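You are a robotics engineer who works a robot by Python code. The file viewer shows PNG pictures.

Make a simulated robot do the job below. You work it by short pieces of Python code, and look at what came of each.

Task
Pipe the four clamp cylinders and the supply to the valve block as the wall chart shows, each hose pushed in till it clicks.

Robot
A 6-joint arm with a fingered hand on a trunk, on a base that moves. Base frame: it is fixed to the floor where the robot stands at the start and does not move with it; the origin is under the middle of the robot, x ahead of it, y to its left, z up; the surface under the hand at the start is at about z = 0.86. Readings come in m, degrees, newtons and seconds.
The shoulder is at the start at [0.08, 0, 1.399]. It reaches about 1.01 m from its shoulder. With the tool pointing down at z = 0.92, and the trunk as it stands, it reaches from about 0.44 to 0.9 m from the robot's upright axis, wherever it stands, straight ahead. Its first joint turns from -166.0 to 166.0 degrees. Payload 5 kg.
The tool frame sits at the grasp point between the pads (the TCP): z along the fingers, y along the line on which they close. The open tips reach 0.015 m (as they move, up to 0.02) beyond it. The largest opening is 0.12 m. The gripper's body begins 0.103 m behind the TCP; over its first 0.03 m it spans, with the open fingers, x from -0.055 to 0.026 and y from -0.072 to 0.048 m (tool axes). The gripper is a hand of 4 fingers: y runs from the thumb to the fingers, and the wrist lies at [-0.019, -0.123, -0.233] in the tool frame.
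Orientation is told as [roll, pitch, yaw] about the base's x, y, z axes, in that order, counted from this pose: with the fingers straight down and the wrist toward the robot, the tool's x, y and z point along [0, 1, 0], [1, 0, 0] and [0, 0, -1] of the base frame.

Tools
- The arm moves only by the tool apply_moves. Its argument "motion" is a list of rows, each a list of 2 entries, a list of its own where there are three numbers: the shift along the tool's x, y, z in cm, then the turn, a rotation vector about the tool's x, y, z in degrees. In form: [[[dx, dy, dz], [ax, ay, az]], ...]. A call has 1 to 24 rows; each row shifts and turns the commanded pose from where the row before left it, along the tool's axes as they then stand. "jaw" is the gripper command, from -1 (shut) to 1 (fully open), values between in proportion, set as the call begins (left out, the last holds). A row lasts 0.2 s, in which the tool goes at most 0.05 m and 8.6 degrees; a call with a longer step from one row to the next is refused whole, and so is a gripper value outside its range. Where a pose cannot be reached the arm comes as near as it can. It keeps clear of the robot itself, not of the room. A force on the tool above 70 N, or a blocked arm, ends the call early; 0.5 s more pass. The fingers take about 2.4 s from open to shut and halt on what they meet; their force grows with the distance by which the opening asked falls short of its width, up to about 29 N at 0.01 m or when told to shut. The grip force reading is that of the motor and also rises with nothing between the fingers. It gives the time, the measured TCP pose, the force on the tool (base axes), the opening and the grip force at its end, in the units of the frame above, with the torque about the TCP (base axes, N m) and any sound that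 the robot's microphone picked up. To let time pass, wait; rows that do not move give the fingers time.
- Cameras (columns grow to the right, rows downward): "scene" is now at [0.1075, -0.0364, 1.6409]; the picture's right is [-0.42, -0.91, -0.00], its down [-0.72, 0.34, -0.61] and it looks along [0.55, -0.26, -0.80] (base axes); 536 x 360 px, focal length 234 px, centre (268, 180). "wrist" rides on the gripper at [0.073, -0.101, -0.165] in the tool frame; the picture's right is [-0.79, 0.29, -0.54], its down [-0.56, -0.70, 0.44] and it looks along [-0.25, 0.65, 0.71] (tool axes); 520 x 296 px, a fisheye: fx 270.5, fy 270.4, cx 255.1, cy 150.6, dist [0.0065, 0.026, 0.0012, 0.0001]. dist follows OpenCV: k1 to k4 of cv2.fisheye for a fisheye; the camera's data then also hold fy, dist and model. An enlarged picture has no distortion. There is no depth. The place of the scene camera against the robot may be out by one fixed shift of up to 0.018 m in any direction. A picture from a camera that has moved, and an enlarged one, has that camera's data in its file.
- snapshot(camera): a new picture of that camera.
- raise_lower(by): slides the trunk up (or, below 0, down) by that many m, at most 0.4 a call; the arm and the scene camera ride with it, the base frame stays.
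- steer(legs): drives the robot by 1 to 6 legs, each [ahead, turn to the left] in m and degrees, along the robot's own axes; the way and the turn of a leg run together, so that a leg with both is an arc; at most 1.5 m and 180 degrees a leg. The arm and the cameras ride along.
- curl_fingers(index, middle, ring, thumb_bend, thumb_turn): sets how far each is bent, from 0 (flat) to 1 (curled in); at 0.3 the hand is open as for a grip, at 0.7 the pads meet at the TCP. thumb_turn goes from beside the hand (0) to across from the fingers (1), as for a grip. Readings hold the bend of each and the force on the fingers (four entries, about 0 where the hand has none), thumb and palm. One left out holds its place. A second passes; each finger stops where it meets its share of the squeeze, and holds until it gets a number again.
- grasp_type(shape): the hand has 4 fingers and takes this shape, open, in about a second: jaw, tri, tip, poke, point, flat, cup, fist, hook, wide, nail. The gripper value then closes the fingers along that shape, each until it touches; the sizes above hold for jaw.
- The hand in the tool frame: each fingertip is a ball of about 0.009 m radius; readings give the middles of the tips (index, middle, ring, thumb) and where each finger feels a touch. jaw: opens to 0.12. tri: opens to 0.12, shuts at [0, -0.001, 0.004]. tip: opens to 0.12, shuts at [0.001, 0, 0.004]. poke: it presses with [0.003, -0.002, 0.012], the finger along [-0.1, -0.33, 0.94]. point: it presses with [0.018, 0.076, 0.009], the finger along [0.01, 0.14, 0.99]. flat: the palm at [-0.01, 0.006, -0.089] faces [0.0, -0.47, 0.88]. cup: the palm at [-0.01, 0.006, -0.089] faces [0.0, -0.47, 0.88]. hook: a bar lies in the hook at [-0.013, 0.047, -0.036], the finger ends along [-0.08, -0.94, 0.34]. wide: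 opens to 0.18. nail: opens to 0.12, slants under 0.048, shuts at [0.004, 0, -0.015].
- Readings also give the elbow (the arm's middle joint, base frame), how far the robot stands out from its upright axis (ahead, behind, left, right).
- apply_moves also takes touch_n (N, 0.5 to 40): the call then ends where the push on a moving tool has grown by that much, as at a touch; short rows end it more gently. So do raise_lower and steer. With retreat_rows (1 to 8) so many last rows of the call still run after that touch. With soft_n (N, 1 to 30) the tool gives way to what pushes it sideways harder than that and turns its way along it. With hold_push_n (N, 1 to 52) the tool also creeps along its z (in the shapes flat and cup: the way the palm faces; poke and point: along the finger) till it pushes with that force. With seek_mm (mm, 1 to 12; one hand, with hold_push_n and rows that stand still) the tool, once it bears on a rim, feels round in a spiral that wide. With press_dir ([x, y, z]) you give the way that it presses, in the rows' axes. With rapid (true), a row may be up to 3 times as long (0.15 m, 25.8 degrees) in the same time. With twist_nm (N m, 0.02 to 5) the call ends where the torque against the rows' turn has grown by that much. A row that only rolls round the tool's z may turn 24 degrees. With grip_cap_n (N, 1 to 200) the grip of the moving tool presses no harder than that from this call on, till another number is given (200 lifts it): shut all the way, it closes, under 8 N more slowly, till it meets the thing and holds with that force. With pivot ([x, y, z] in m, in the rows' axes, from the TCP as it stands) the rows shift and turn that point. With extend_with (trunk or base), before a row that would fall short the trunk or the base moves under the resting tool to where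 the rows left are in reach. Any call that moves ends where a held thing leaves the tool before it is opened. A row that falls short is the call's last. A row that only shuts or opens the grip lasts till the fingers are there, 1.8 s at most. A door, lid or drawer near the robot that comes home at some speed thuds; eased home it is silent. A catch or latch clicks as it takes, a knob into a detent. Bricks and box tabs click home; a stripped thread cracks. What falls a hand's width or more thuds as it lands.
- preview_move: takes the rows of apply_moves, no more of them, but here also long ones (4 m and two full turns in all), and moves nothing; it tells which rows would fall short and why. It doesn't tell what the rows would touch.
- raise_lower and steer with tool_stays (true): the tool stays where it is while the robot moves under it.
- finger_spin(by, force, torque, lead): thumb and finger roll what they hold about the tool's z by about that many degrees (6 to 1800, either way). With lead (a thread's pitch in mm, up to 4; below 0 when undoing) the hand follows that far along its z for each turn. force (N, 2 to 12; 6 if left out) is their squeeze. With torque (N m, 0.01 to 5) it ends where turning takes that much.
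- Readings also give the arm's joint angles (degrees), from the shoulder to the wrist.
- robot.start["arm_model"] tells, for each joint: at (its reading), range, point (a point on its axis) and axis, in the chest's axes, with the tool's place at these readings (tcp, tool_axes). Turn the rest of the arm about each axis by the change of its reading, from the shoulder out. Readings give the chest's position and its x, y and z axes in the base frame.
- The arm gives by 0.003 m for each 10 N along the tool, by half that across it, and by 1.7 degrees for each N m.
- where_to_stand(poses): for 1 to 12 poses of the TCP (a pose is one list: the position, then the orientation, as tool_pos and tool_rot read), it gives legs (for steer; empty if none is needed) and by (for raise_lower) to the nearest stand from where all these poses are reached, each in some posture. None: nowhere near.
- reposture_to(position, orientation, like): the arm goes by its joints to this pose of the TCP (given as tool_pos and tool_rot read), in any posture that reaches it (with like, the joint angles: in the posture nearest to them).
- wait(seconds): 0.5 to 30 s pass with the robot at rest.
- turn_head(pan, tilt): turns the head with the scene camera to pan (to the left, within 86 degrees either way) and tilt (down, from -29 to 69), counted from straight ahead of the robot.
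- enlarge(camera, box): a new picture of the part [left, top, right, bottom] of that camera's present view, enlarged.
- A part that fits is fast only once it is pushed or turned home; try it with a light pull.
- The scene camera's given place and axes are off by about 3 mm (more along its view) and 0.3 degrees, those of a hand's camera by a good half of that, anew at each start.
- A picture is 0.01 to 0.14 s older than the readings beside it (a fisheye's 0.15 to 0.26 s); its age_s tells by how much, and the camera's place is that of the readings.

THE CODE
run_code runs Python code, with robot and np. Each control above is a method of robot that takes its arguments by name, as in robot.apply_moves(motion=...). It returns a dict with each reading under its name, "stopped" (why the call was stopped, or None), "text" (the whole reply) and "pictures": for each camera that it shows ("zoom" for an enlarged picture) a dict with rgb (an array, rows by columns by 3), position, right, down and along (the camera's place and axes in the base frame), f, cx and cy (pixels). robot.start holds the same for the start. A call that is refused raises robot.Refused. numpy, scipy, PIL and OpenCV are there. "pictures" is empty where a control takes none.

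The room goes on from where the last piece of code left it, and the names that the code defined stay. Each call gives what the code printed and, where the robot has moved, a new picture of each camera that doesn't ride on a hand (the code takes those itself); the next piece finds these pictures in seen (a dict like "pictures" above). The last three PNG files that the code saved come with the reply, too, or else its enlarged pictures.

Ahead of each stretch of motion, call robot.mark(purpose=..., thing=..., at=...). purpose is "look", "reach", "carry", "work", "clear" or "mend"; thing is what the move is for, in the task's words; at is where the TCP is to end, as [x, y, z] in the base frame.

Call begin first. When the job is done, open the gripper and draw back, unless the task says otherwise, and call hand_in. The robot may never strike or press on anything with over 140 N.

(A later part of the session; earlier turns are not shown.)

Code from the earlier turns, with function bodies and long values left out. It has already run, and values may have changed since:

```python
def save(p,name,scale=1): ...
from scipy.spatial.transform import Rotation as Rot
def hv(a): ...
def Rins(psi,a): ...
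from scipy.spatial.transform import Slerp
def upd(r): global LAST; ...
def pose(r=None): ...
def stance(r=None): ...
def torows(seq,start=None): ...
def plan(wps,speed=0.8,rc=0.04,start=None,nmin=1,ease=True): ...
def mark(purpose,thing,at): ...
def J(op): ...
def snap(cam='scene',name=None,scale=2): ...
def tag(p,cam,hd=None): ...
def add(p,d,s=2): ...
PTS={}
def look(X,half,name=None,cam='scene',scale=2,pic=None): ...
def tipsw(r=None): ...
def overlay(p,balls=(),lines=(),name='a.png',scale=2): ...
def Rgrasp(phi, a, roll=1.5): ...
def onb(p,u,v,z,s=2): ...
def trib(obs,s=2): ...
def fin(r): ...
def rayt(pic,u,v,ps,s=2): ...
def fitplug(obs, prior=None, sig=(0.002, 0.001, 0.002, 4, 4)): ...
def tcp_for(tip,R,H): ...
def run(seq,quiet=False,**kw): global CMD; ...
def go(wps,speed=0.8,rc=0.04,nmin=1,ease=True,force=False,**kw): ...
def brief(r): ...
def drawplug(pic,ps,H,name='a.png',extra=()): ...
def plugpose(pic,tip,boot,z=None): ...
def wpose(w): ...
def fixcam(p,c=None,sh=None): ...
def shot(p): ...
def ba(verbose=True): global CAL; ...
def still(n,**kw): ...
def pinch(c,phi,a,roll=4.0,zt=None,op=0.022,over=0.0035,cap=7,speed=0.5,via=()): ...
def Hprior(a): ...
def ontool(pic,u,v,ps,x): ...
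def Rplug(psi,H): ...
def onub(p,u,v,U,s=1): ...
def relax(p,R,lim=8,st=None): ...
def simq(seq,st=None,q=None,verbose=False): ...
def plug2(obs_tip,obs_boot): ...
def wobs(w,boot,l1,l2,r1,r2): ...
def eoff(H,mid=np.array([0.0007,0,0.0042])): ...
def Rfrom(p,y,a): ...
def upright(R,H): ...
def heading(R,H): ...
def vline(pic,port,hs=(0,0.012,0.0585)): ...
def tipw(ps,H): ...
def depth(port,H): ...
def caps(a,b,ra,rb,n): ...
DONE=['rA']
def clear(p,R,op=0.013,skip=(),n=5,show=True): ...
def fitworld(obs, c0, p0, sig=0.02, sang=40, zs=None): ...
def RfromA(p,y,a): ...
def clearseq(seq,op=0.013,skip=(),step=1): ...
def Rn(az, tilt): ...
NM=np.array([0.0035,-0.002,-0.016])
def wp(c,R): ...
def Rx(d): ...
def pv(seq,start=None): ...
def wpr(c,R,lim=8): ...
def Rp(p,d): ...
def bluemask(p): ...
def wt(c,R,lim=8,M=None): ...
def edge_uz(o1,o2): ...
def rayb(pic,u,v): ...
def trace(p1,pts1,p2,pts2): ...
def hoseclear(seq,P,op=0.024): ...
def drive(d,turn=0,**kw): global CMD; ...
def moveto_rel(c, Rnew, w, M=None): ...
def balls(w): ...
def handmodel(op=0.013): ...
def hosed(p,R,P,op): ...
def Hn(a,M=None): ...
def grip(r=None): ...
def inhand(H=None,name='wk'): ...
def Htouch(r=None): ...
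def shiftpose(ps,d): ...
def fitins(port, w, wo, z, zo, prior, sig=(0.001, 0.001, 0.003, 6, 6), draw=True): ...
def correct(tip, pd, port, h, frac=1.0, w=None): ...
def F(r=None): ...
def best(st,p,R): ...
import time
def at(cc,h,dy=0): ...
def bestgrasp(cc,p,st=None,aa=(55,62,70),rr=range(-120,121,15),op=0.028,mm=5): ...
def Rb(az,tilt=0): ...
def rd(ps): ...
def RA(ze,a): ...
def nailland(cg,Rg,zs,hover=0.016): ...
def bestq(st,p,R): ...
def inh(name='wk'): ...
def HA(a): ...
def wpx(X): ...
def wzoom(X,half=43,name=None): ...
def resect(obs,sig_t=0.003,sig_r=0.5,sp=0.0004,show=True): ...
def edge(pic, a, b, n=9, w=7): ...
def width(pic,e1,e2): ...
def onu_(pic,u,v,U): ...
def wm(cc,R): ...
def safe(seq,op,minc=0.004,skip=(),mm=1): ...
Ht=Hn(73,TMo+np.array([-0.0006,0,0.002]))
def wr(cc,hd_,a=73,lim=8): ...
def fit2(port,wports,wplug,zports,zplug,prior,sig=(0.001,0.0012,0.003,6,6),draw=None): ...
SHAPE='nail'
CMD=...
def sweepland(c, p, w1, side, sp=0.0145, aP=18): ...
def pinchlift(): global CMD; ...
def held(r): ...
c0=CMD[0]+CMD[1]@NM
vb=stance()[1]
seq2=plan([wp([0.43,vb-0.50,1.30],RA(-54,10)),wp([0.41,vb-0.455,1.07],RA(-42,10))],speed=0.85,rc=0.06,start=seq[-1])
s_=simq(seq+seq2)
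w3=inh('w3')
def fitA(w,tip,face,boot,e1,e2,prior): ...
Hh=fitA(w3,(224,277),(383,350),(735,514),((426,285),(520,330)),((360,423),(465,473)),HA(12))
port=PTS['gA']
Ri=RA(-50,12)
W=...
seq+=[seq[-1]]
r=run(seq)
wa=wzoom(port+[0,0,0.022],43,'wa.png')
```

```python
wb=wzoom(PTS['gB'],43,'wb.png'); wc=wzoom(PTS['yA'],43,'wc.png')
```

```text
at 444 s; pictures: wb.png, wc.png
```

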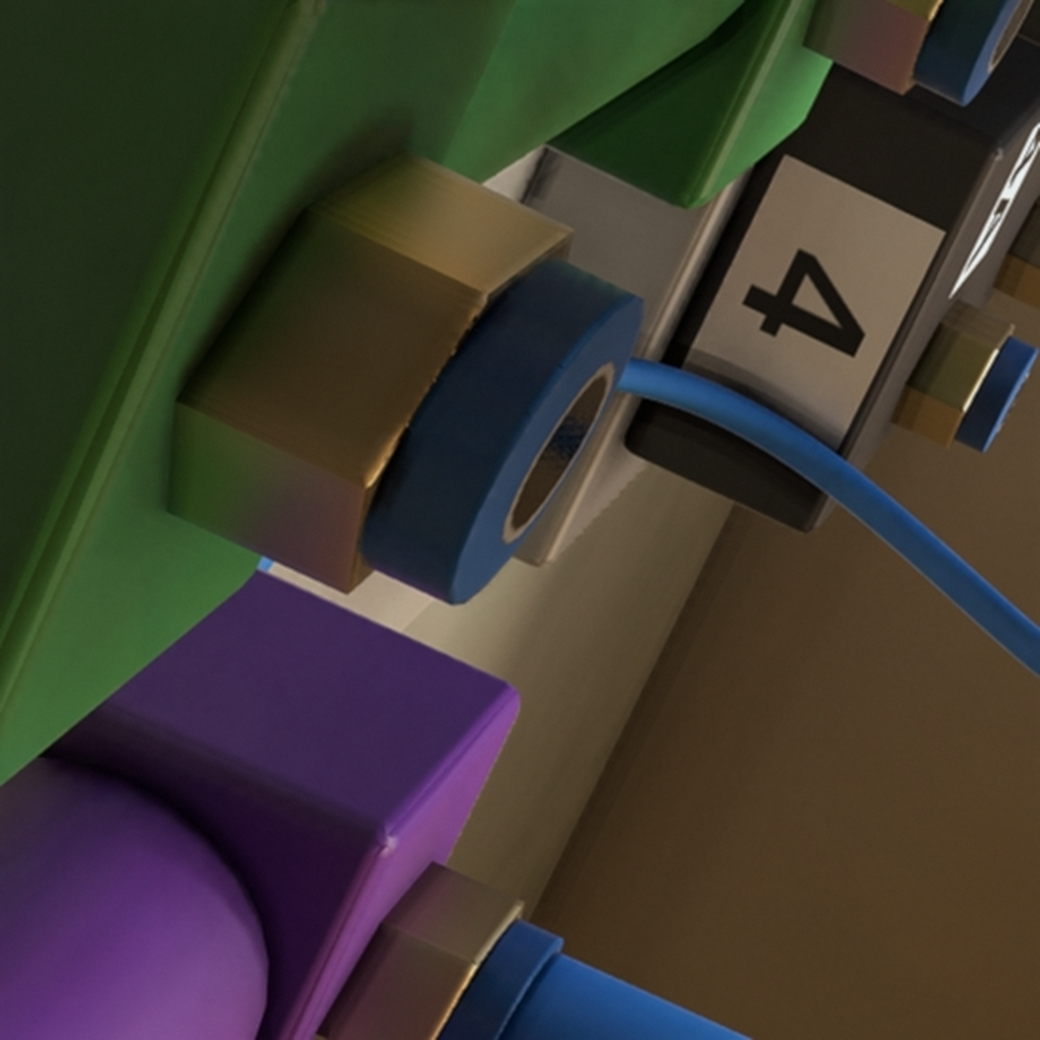

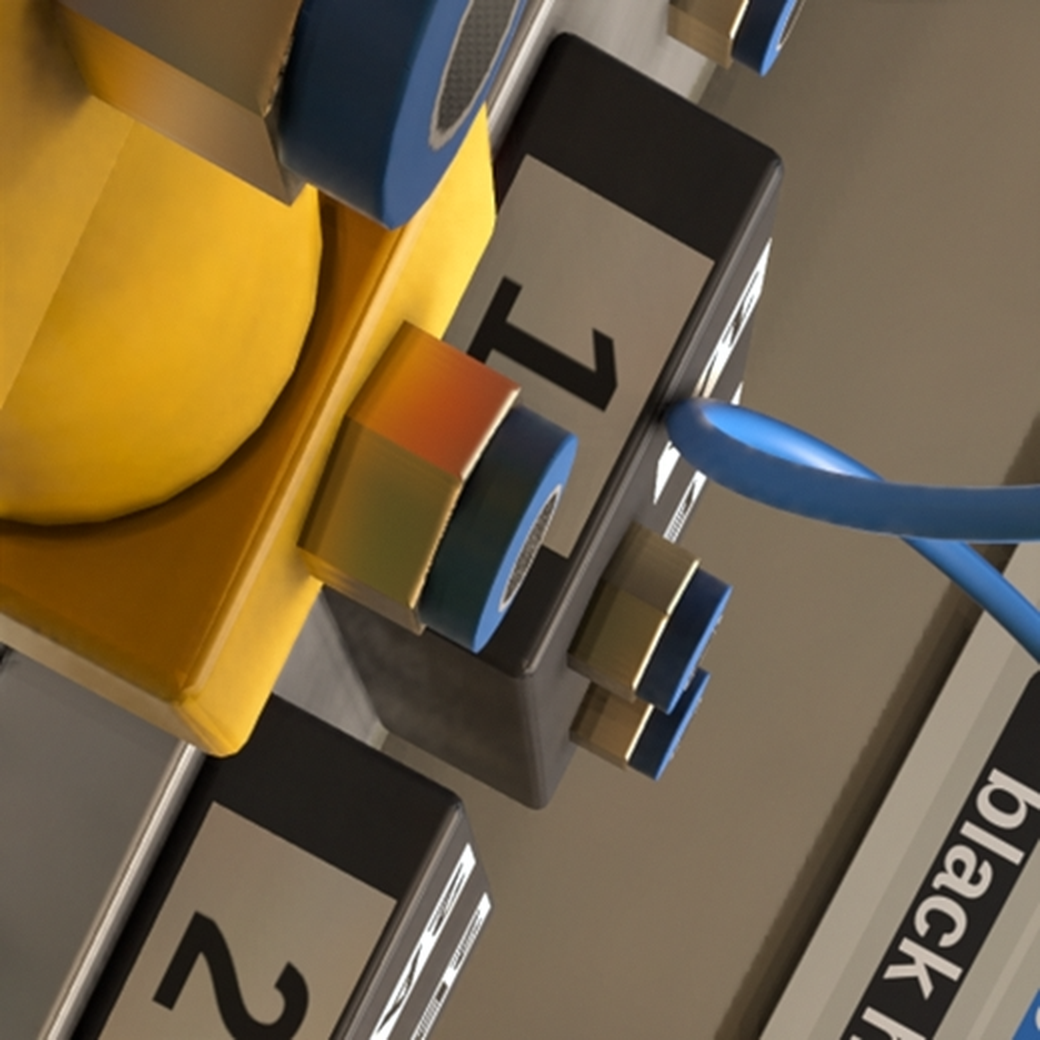

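```python
def tipA(w,Tf,Rr,H,port):
    ps=wpose(w); tip=Tf(tipw(ps,H)); pd=Rr@ps[1]@H[1]; print('tip-port',np.round((tip-port)*1000,1),'dir',np.round(pd,3)); return tip,pd
Tf,Rr=resect([(wa,'gA',208,333),(wa,'4A',211,801),(wa,'4B',313.5,641),(wa,'3A',493.5,244),(wb,'gB',548.5,451.5),(wc,'yA',526.5,544.5),(wc,'1A',699.5,649.5)])
H2=fitA(wa,(507,529),(714,618),None,((768,534),(900,596)),((682,714),(830,782)),Hh); tip,pd=tipA(wa,Tf,Rr,H2,port); drawplug(wa,wpose(wa),H2,'wao.png')
HH=H2; tg=correct(tip,pd,port,0.003,frac=0.7); seq=plan([tg],speed=0.2,start=CMD); safe(seq,0.012,skip=[('*','gAfit')])
mark('work','blue hose into GREEN A',tg[0]-[0,0,0.017])
r=run(seq+[seq[-1]]); grip(r)
w4=tag(snap('wrist'),'wrist'); wa=wzoom(port+[0,0,0.012],43,'wa.png')
```

```text
cam shift mm [0.5 0.3 1.1] sd [0.6 0.5 0.5] rot deg [-0.2   0.08 -0.26] res [0.2 0.1 0.  0.1 0.1 0.2 0.1]
C [ 0.0081 -0.0025 -0.0096] a 166.8 yaw -1.6 res [-0.3 -0.2  0.1 -0.2 -0.1  0.4 -0.8  0.6 -0.   0.8 -0.5  1.3 -0.1 -0.3 -0.2  0.3  0.5]
   dist by size 0.1934 model 0.1960
tip-port [-0.1 -2.7 21.3] dir [-0.014 -0.034 -0.999]
{'n': 2, 'margin': 35.8, 'err': 0.0, 'step': 1.7, 'elbowz': 1.022, 'wristz': 1.031, 'wall': 0.486, 'q': array([ -52.5,    7.2,  110.2,   38.6,  -44.8, -115.4])}
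  min clearance 33 mm thumb-gBfit at row 1 of 2
t 445.2 p [ 0.6833 -0.7579  0.9543] F [-1.   0.8  0. ] grip 3.6 q [ -52.4    7.1  110.5   38.9  -45.1 -115.7] stop: None []
  err mm [-0.4  1.7 -0.3] deg 0.21
  t 445.2 open 3.9 ff 3.1 0.0 3.5 palm 0.1 grip 3.6 | [  6.3   9.4 -13.8] d [-2.7 -5.2  5.3] | [  2.2 -14.4 -16.3] d [-0.9  7.4  6.3]  []
at 445 s; pictures: scene, wao.png, wa.png
```

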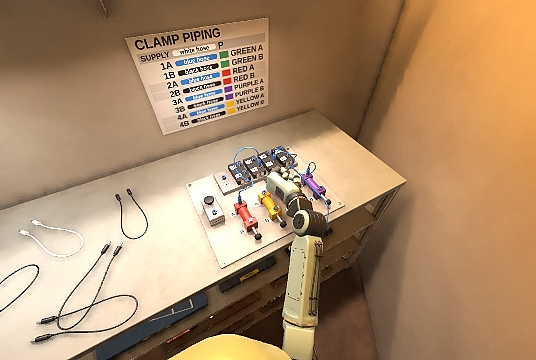

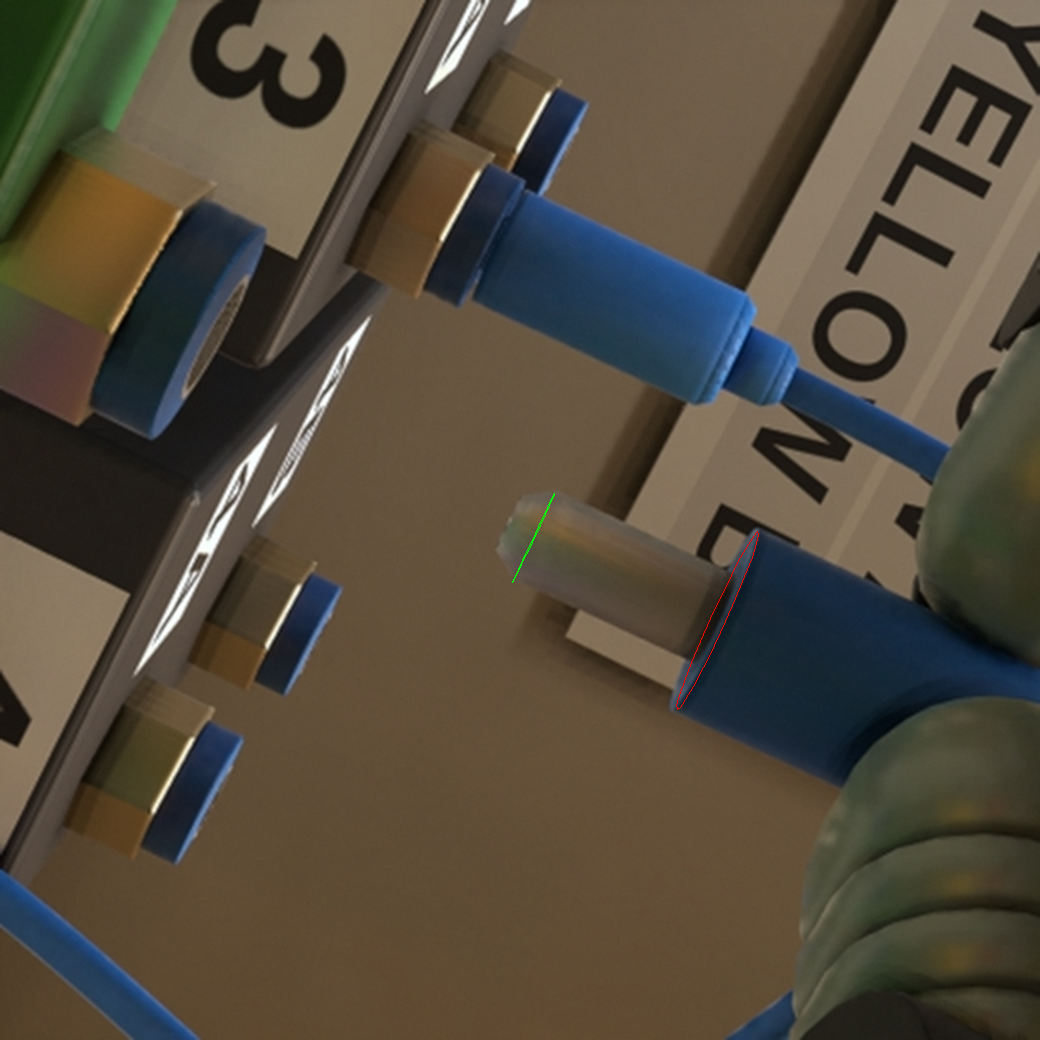

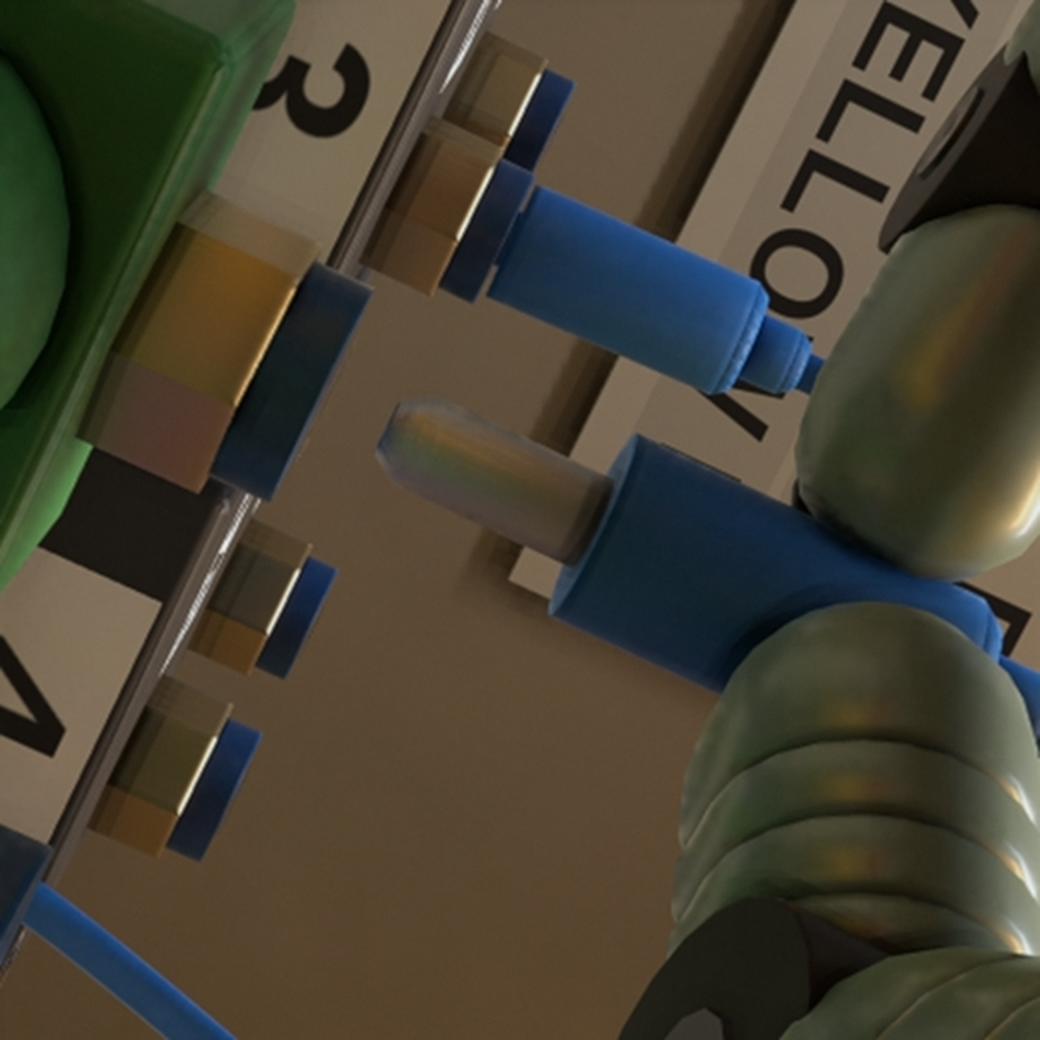

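```python
Tf,Rr=resect([(wa,'gA',321.5,395),(wa,'4A',231.5,796),(wa,'4B',310,624.5),(wa,'3A',504,238.5)],sig_t=0.002)
wc_,_,_=width(wa,((324,265),(366,285)),((220,478),(262,498))); o=rayb(wa,0,0)[0]; dS=0.01426/wc_; dR=np.linalg.norm(port-Tf(o)); print('port dist size %.4f resect %.4f'%(dS,dR))
H2=fitA(wa,(387,427),(594,525),None,((760,490),(800,508)),((560,619),(705,686)),HA(10)); tip,pd=tipA(wa,Tf,Rr,H2,port)
ps=wpose(wa); print('pinch-port',np.round((Tf(ps[0]+ps[1]@(H2[0]-H2[1]*0.003))-port)*1000,1))
```

```text
cam shift mm [0.1 0.8 2.2] sd [1.6 0.9 0.8] rot deg [-0.01 -0.13 -0.32] res [0.2 0.2 0.1 0.1]
port dist size 0.1953 resect 0.1948
C [ 0.0081 -0.0028 -0.0097] a 167.3 yaw -0.9 res [-0.7 -0.3  1.  -0.5 -0.2 -0.1 -0.5  0.3  0.3  0.6 -0.3  0.   0.   0.1 -0.   0.1  0.1]
   dist by size 0.1963 model 0.1957
tip-port [-0.2 -0.2  4.1] dir [ 0.004  0.004 -1.   ]
pinch-port [-0.3 -0.4 35.6]
at 445 s; pictures: none, as the robot has not moved
```

```python
p0=CMD[0]+[-0.0002,0.0003,0]
seq=[(p0+[0,0,-z_],CMD[1]) for z_ in (0.0015,0.0035,0.0055,0.0075,0.0095,0.0115,0.0135,0.0155)]
r=run(seq,touch_n=5); grip(r); print(F(r),'descended',p0[2]-pose()[0][2])
time.sleep(0.25); wa=wzoom(port+[0,0,0.016],43,'wa.png')
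```

```text
t 447.5 p [ 0.6827 -0.7582  0.9412] F [-2.   0.4  4.7] grip 9.0 q [ -52.4    6.4  109.    40.4  -43.4 -117.8] stop: None []
  err mm [-0.7  1.1  2.1] deg 0.29
  t 447.5 open 4.0 ff 8.6 0.0 9.7 palm 0.0 grip 9.0 | [  5.3   9.9 -13.2] d [-5.1 -5.5  4.6] | [  2.3 -14.4 -17.5] d [-2.7  7.   9.3]  []
[-2.   0.4  4.7] descended 0.013432296395928356
at 448 s; pictures: scene, wa.png
```

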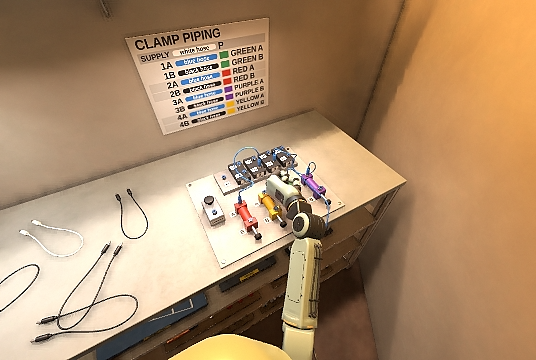

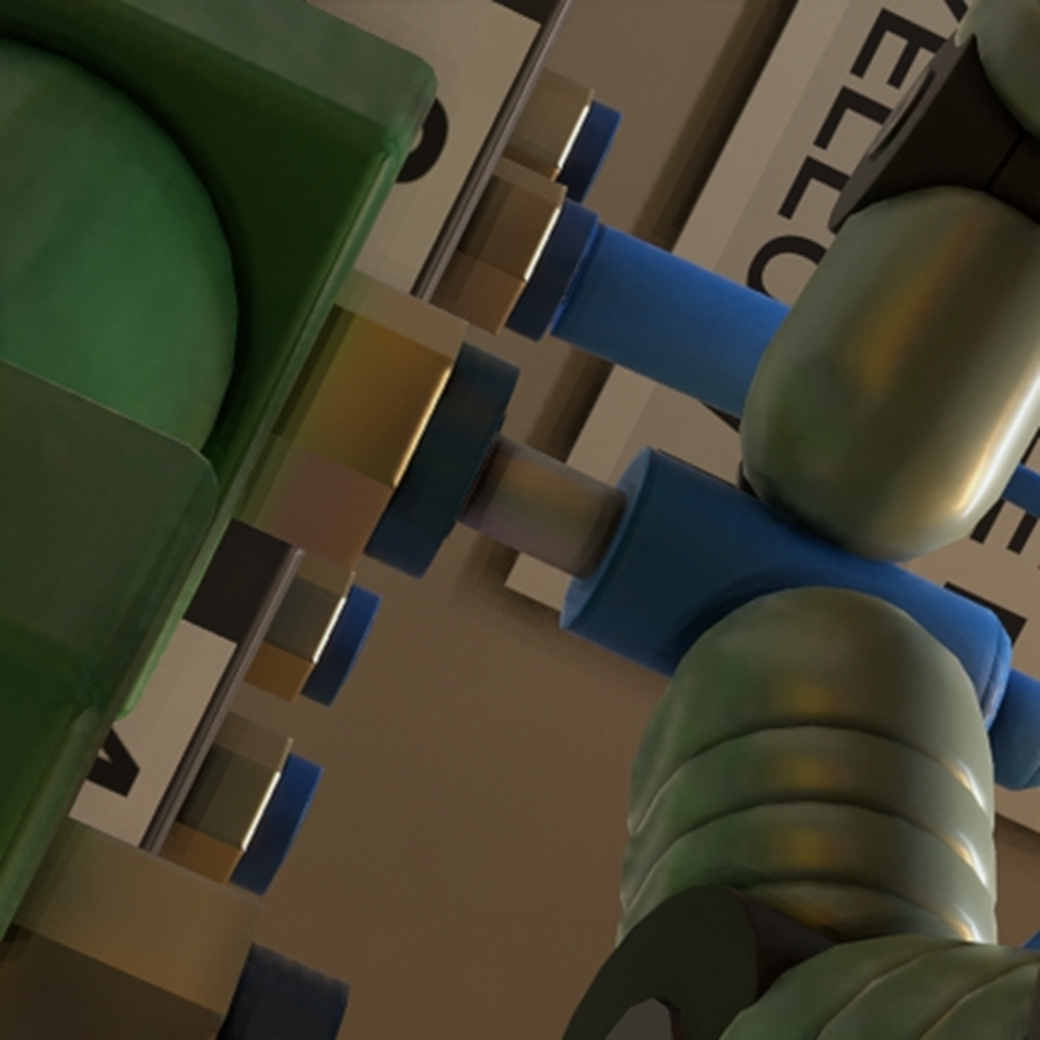

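```python
p0=CMD[0]+[-0.002,0.0005,0]
seq=[(p0+[0,0,-z_],CMD[1]) for z_ in (0.0,0.0015,0.003,0.0045,0.006,0.0075)]
r=run(seq,touch_n=7); grip(r); print(F(r),'descended',p0[2]-pose()[0][2])
time.sleep(0.25); wa=wzoom(port+[0,0,0.016],43,'wa.png')
```

```text
t 449.2 p [ 0.6817 -0.7582  0.9337] F [0.1 1.2 5.6] grip 9.3 q [ -52.3    5.8  108.3   41.4  -42.4 -119.1] stop: None []
  err mm [0.2 0.5 2.1] deg 0.36
  t 449.2 open 3.9 ff 8.5 0.0 9.4 palm 0.1 grip 9.3 | [  5.3   9.9 -13.2] d [-4.3 -6.2  5.2] | [  1.6 -14.4 -15.6] d [-1.8  7.4  6.3]  []
[0.1 1.2 5.6] descended 0.00543229639592846
at 449 s; pictures: scene, wa.png
```

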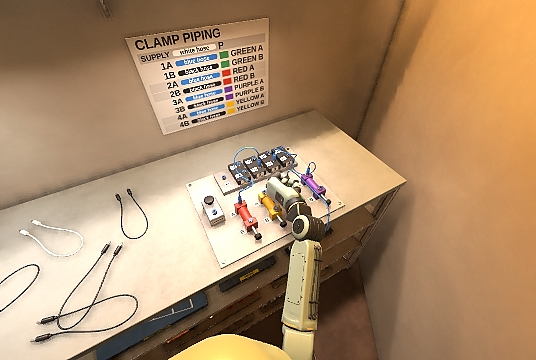

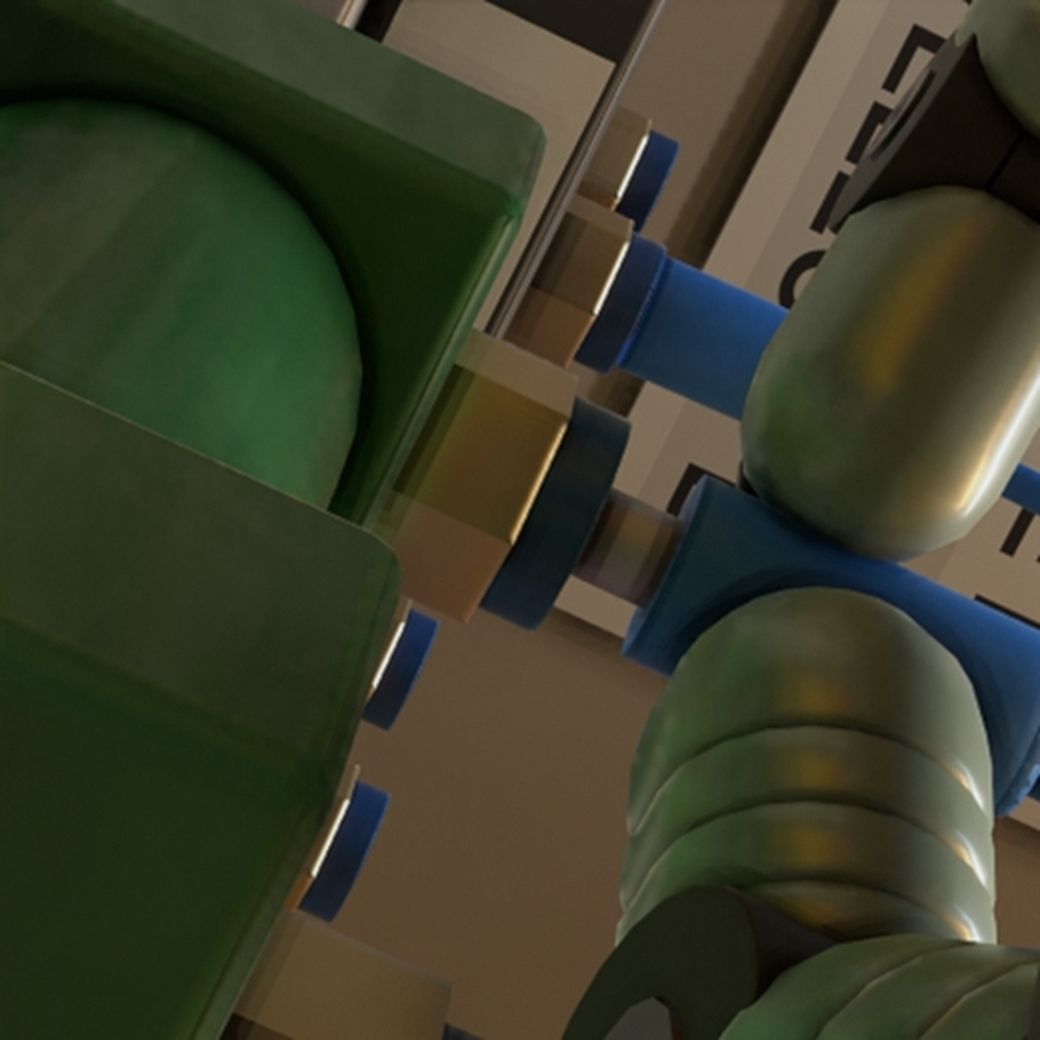

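```python
def nailpush(port,expo=0.0057,shift=0.0052,depth=0.016):
    global CMD
    pa,Ra=pose(); zh=CMD[1][:,2].copy(); zh[2]=0; zh/=np.linalg.norm(zh)
    p1=np.array([CMD[0][0],CMD[0][1],pa[2]])
    r=run([(p1+[0,0,-0.0005],CMD[1])]*3,jaw=J(0.02),quiet=True); grip(r)
    zt=port[2]+expo+0.0335-(CMD[1]@np.array([0.0047,-0.0016,-0.0154]))[2]; p2=p1+zh*shift; p2[2]=zt; print('rise',zt-pa[2])
    r=run(plan([(p2,CMD[1])],speed=0.25,start=CMD),quiet=True)
    if r['stopped']: return r
    r=run([(p2,CMD[1])]*4,jaw=-1,grip_cap_n=12,quiet=True); grip(r)
    r=run([(p2+[0,0,-z_],CMD[1]) for z_ in np.linspace(0,depth,9)[1:]],touch_n=24); grip(r); print(F(r),'descended',p2[2]-pose()[0][2]); return r
r=nailpush(port)
time.sleep(0.25); wa=wzoom(port+[0,0,0.022],48,'wa.png')
```

```text
t 450.4 open 19.2 ff 0.1 0.1 0.0 palm 0.1 grip 0.0 | [  4.   18.5 -14.3] | [  1.8 -21.5 -16.3]  []
rise 0.025578684470441315
  t 453.6 open 0.0 ff 0.6 0.0 0.0 palm 0.0 grip 5.2 | [  6.1   4.7 -14.2] d [ 6.9 -2.7  2.4] | [  2.6 -11.6 -15.7]  []
t 455.5 p [ 0.6854 -0.7621  0.9552] F [ 5.8  1.2 19.7] grip 12.0 q [ -52.4    7.3  109.4   39.8  -43.7 -116.4] stop: None [('heard', 'snap')]
  err mm [ 0.6  0.6 11.9] deg 0.78
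  t 455.5 open 0.0 ff 26.4 0.1 0.0 palm 0.1 grip 12.0 | [  8.9   4.4 -13.9] d [ 4.1 -4.6  1.9] | [  2.9  -7.9 -16.7]  [('heard', 'snap')]
[ 5.8  1.2 19.7] descended 0.004078684470441241
at 456 s; pictures: scene, wa.png
```

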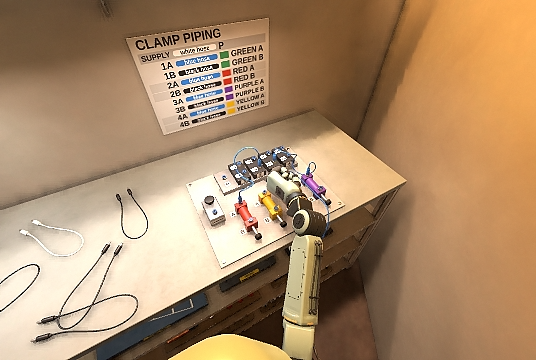

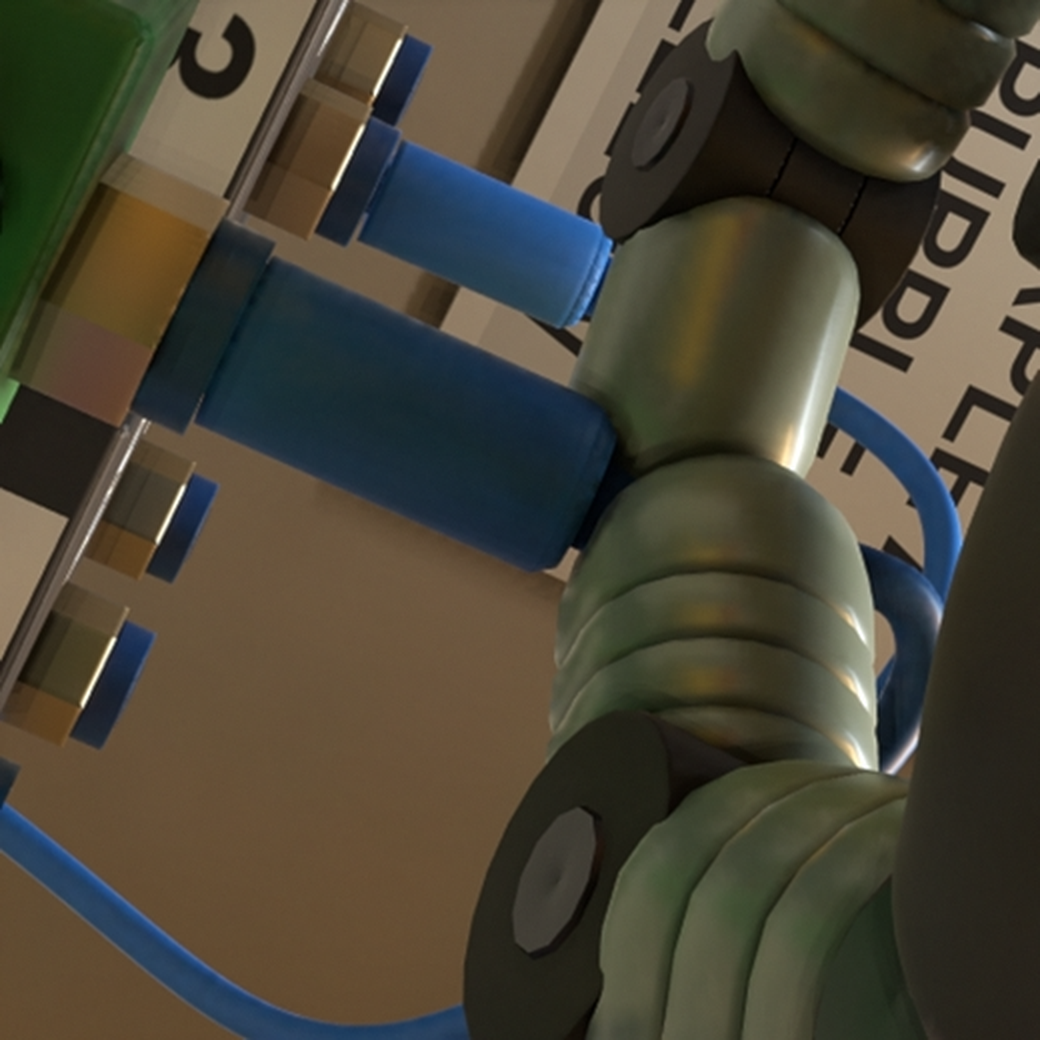

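```python
DONE.append('gA')
def tohang(port,c2,hd=12):
    global SHAPE
    pa,Ra=pose(); zh=CMD[1][:,2].copy(); zh[2]=0; zh/=np.linalg.norm(zh); p1=np.array([CMD[0][0],CMD[0][1],pa[2]])
    Rt=Rins(hd,60); sl=Slerp([0,1],Rot.from_matrix([CMD[1],Rt]))
    pre=[(p1+[0,0,0.001],CMD[1]),(p1+[0,0,0.004],CMD[1])]
    m1=p1-zh*0.045+[0,0,0.018]
    W=[(m1,CMD[1]),(np.array([min(0.54,m1[0]-0.07),port[1]+0.055,1.02]),sl(0.35).as_matrix()),(np.array([0.40,c2[1]+0.015,0.94]),sl(0.8).as_matrix()),(c2+[-0.085,-0.01,0.03],Rt)]
    seq=plan(W,speed=0.85,rc=0.04,start=pre[-1]); safe(seq[2:],0.03,minc=0.01)
    mark('clear','hose end in its port',m1); r=run(pre,jaw=J(0.03),quiet=True)
    mark('reach','free end of the hose',c2); r=run(seq)
    if not r['stopped']: upd(robot.grasp_type(shape='tri')); SHAPE='tri'
    return r
c2=np.array([0.485,-0.79,0.685]); r=tohang(port,c2)
w4=tag(snap('wrist','w4.png'),'wrist'); wa=wzoom(c2,50,'wa.png'); z3=look(c2,32,'z3.png')
```

```text
{'n': 22, 'margin': 2.6, 'err': 0.0, 'step': 19.1, 'elbowz': 9.0, 'wristz': 1.116, 'wall': 0.344, 'q': array([-23.1,  -8.7, 108.1,  20.1, -57.2,  15.8])}
  min clearance 54 mm thumb-gBfit at row 0 of 22
t 461.7 p [ 0.4003 -0.7987  0.7144] F [0.6 0.  1.2] grip 0.0 q [-23.2  -9.1 108.2  20.3 -56.8  15.6] stop: None []
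  err mm [ 0.3  1.3 -0.6] deg 0.36
at 463 s; pictures: scene, w4.png, wa.png, z3.png
```

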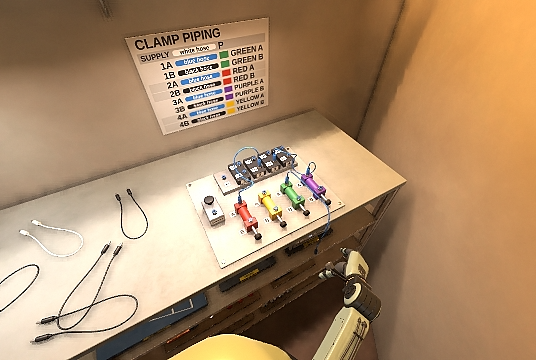

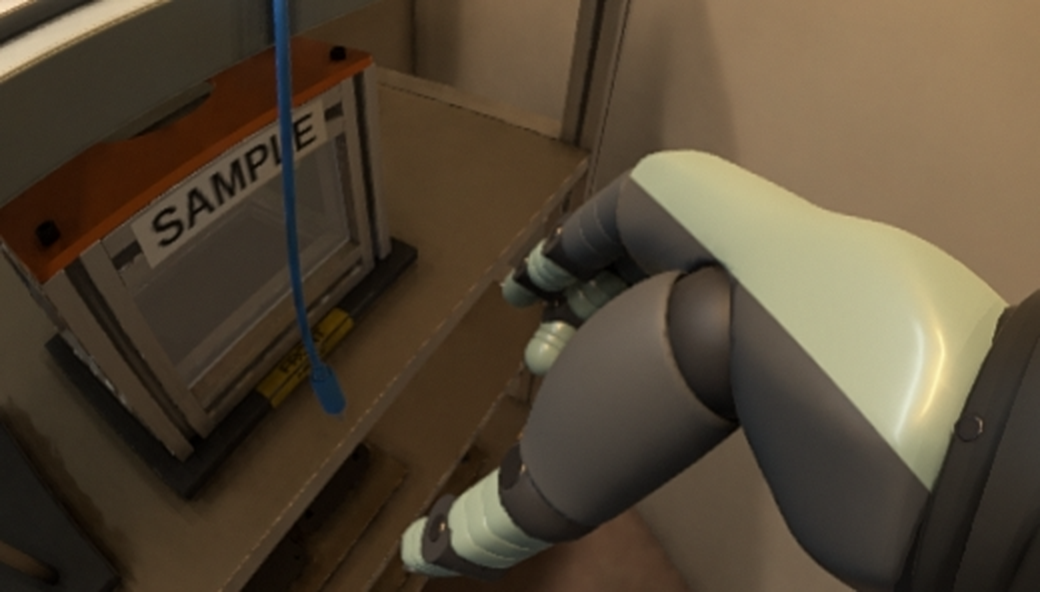

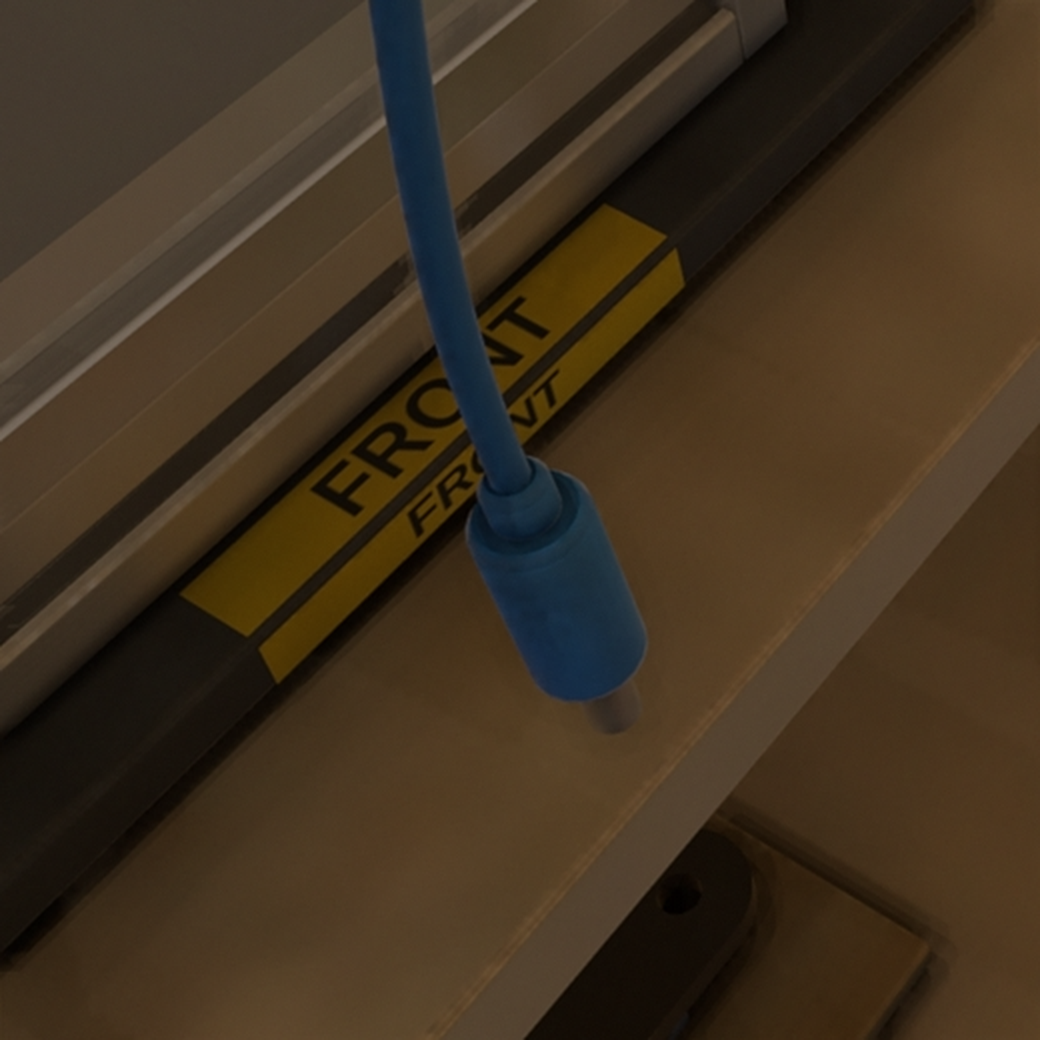

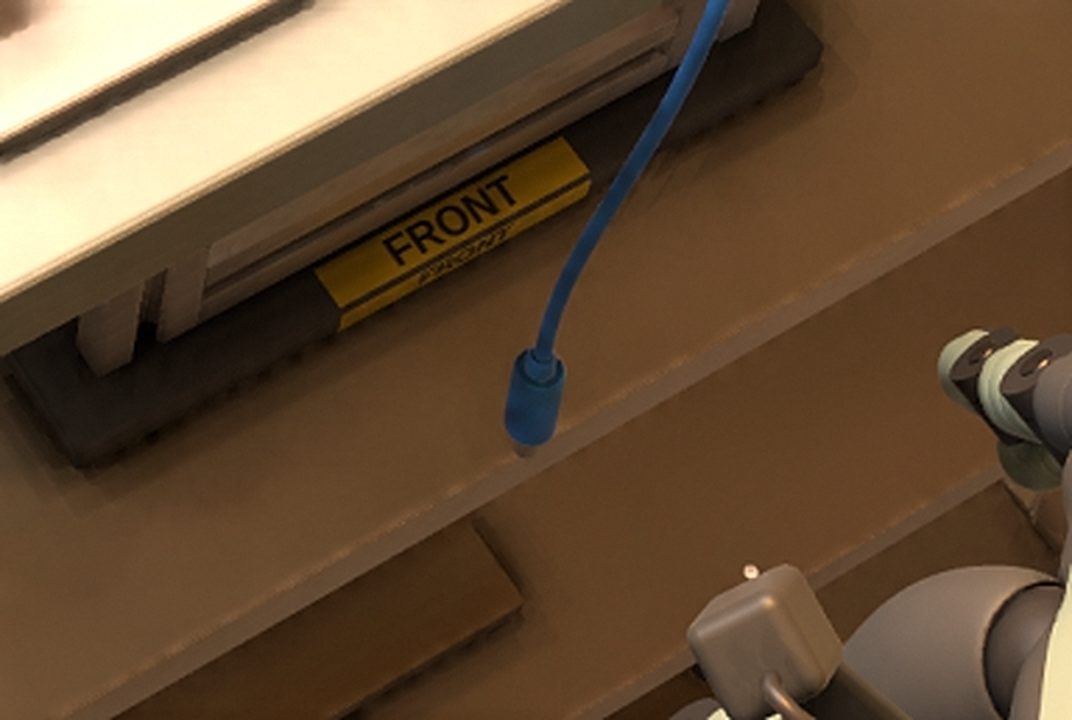

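```python
import time
obs=[(wa,'pt',510,473,0.0),(wa,'pt',617,718,0.0465)]+[(wa,'sil',*q,0.0061) for q in ((470,548),(540,682),(590,492),(645,635))]+[(z3,'pt',543,353,0.0),(z3,'pt',526,450,0.0465)]+[(z3,'sil',*q,0.0061) for q in ((513,372),(505,415),(565,380),(557,425))]
c,p=fitworld(obs,np.array([0.485,-0.79,0.685]),[0,0,-1.])
save(wa,'wa.png',2); save(z3,'z3.png',2)
print(pose(), stance())
```

```text
C [ 0.4812 -0.7849  0.6794] p [-0.0622 -0.0193 -0.9979] az -162.7 el -86.3 sd mm [1.3 1.2 2.6] deg [0.4 0.5] maxres 2.0
(array([ 0.4   , -0.7994,  0.7146]), array([[ 0.8462,  0.2109,  0.4894],
       [ 0.1843, -0.9775,  0.1025],
       [ 0.5   ,  0.0035, -0.866 ]])) (np.float64(0.12721054631571546), np.float64(-0.33399598336814956), np.float64(-91.0784548289314), np.float64(1.2988))
at 463 s; pictures: wa.png, z3.png
```

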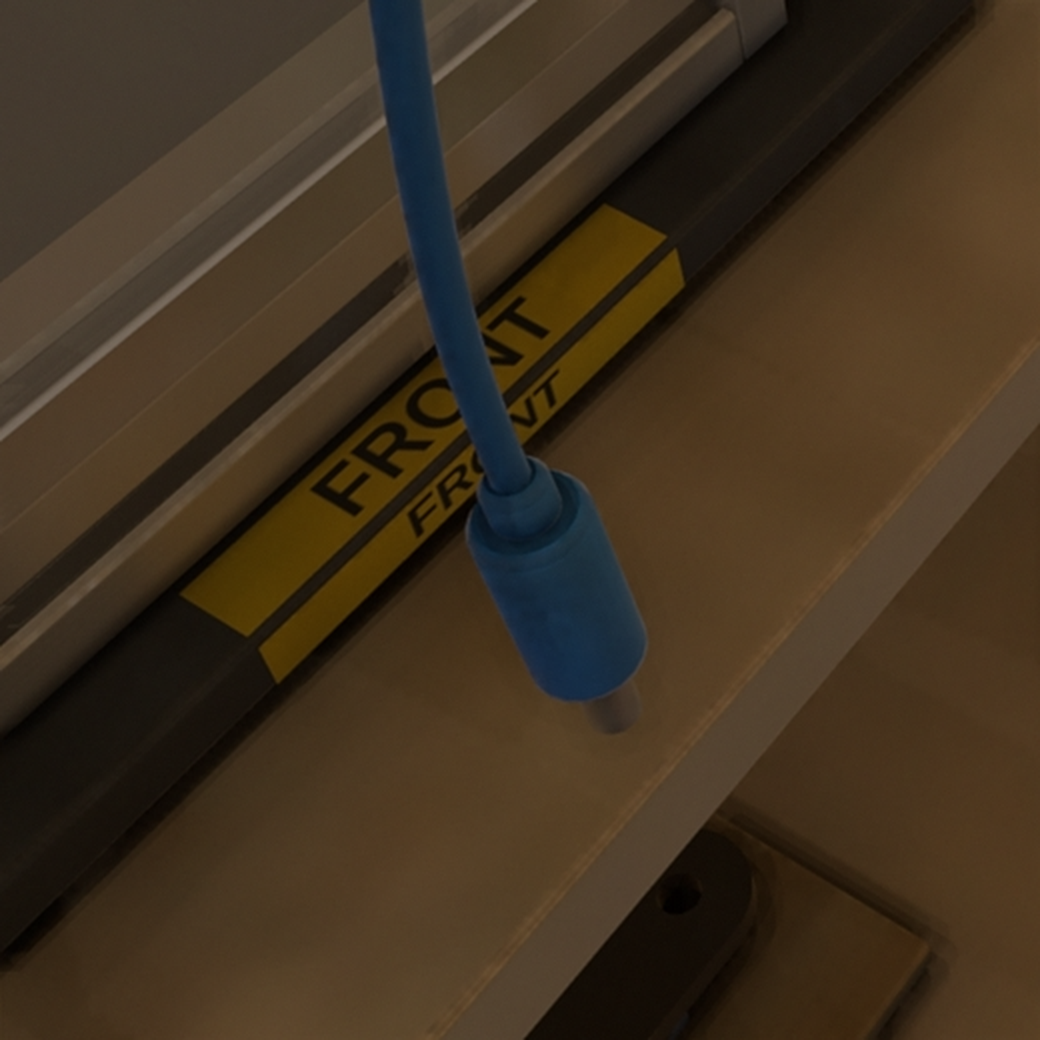

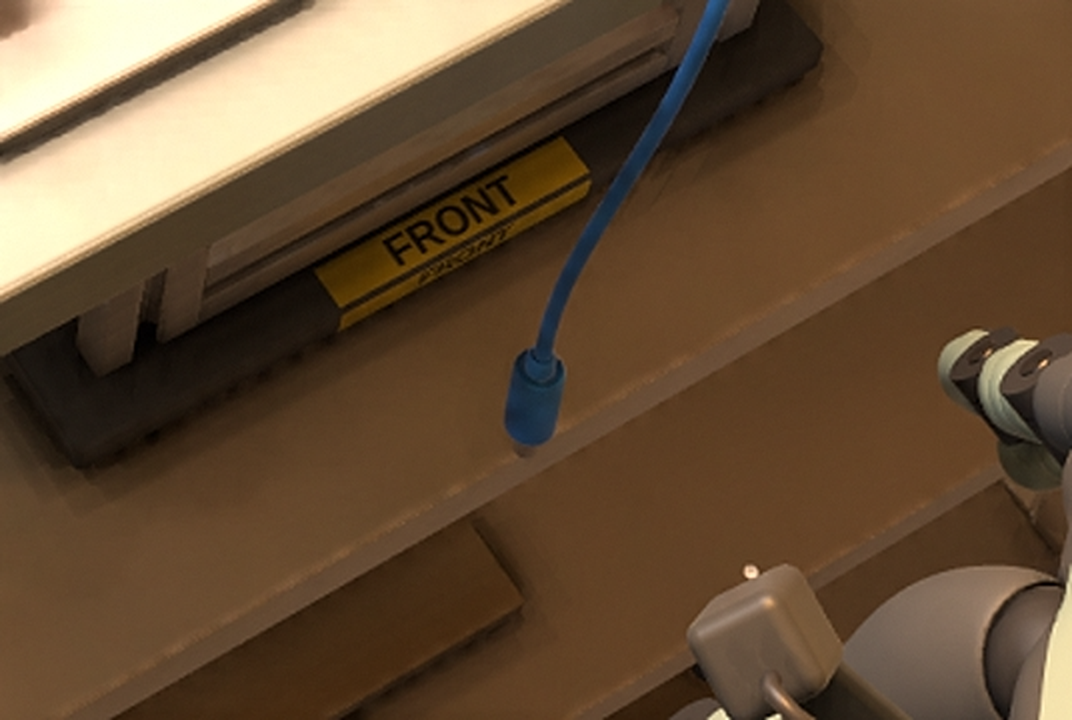

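```python
Rg=Rfrom(p,hv(12-90),60); e=hv(12); cg=c-0.002*p
print(Rg, e)
seq=plan([wm(cg-e*0.024,Rg)],speed=0.3)
print(len(seq), seq[-1][0])
safe(seq,0.05,minc=0.004)
mark('reach','free end of the blue hose from green A',cg)
seq=seq+[seq[-1]]*max(0,8-len(seq))
r=run(seq,jaw=J(0.028)); grip(r)
time.sleep(0.3)
w4=tag(snap('wrist'),'wrist'); wa=wzoom(c,43,'wa.png'); z3=look(c,22,'z3.png')
```

```text
[[ 0.8764  0.2083  0.4342]
 [ 0.1893 -0.978   0.087 ]
 [ 0.4428  0.006  -0.8966]] [0.9781 0.2079 0.    ]
7 [ 0.4565 -0.7914  0.685 ]
{'n': 7, 'margin': 39.2, 'err': 0.0, 'step': 2.5, 'elbowz': 9.0, 'wristz': 0.905, 'wall': 0.348, 'q': array([-34.7,  -6. , 101.7,   7.8, -51.6,  28.1])}
  min clearance 49 mm cam-table at row 6 of 7
t 464.8 p [ 0.4567 -0.7898  0.6845] F [0.7 0.2 0.4] grip 0.2 q [-34.7  -6.  101.7   8.1 -51.8  27.8] stop: None []
  err mm [ 0.2  1.6 -0.5] deg 0.31
  t 464.8 open 28.1 ff 0.0 0.1 0.1 palm 0.0 grip 0.2 | [12.4 22.5  4.8] | [-11.3  22.2   4.7] | [  0.3 -23.    3.3]  []
at 465 s; pictures: scene, wa.png, z3.png
```

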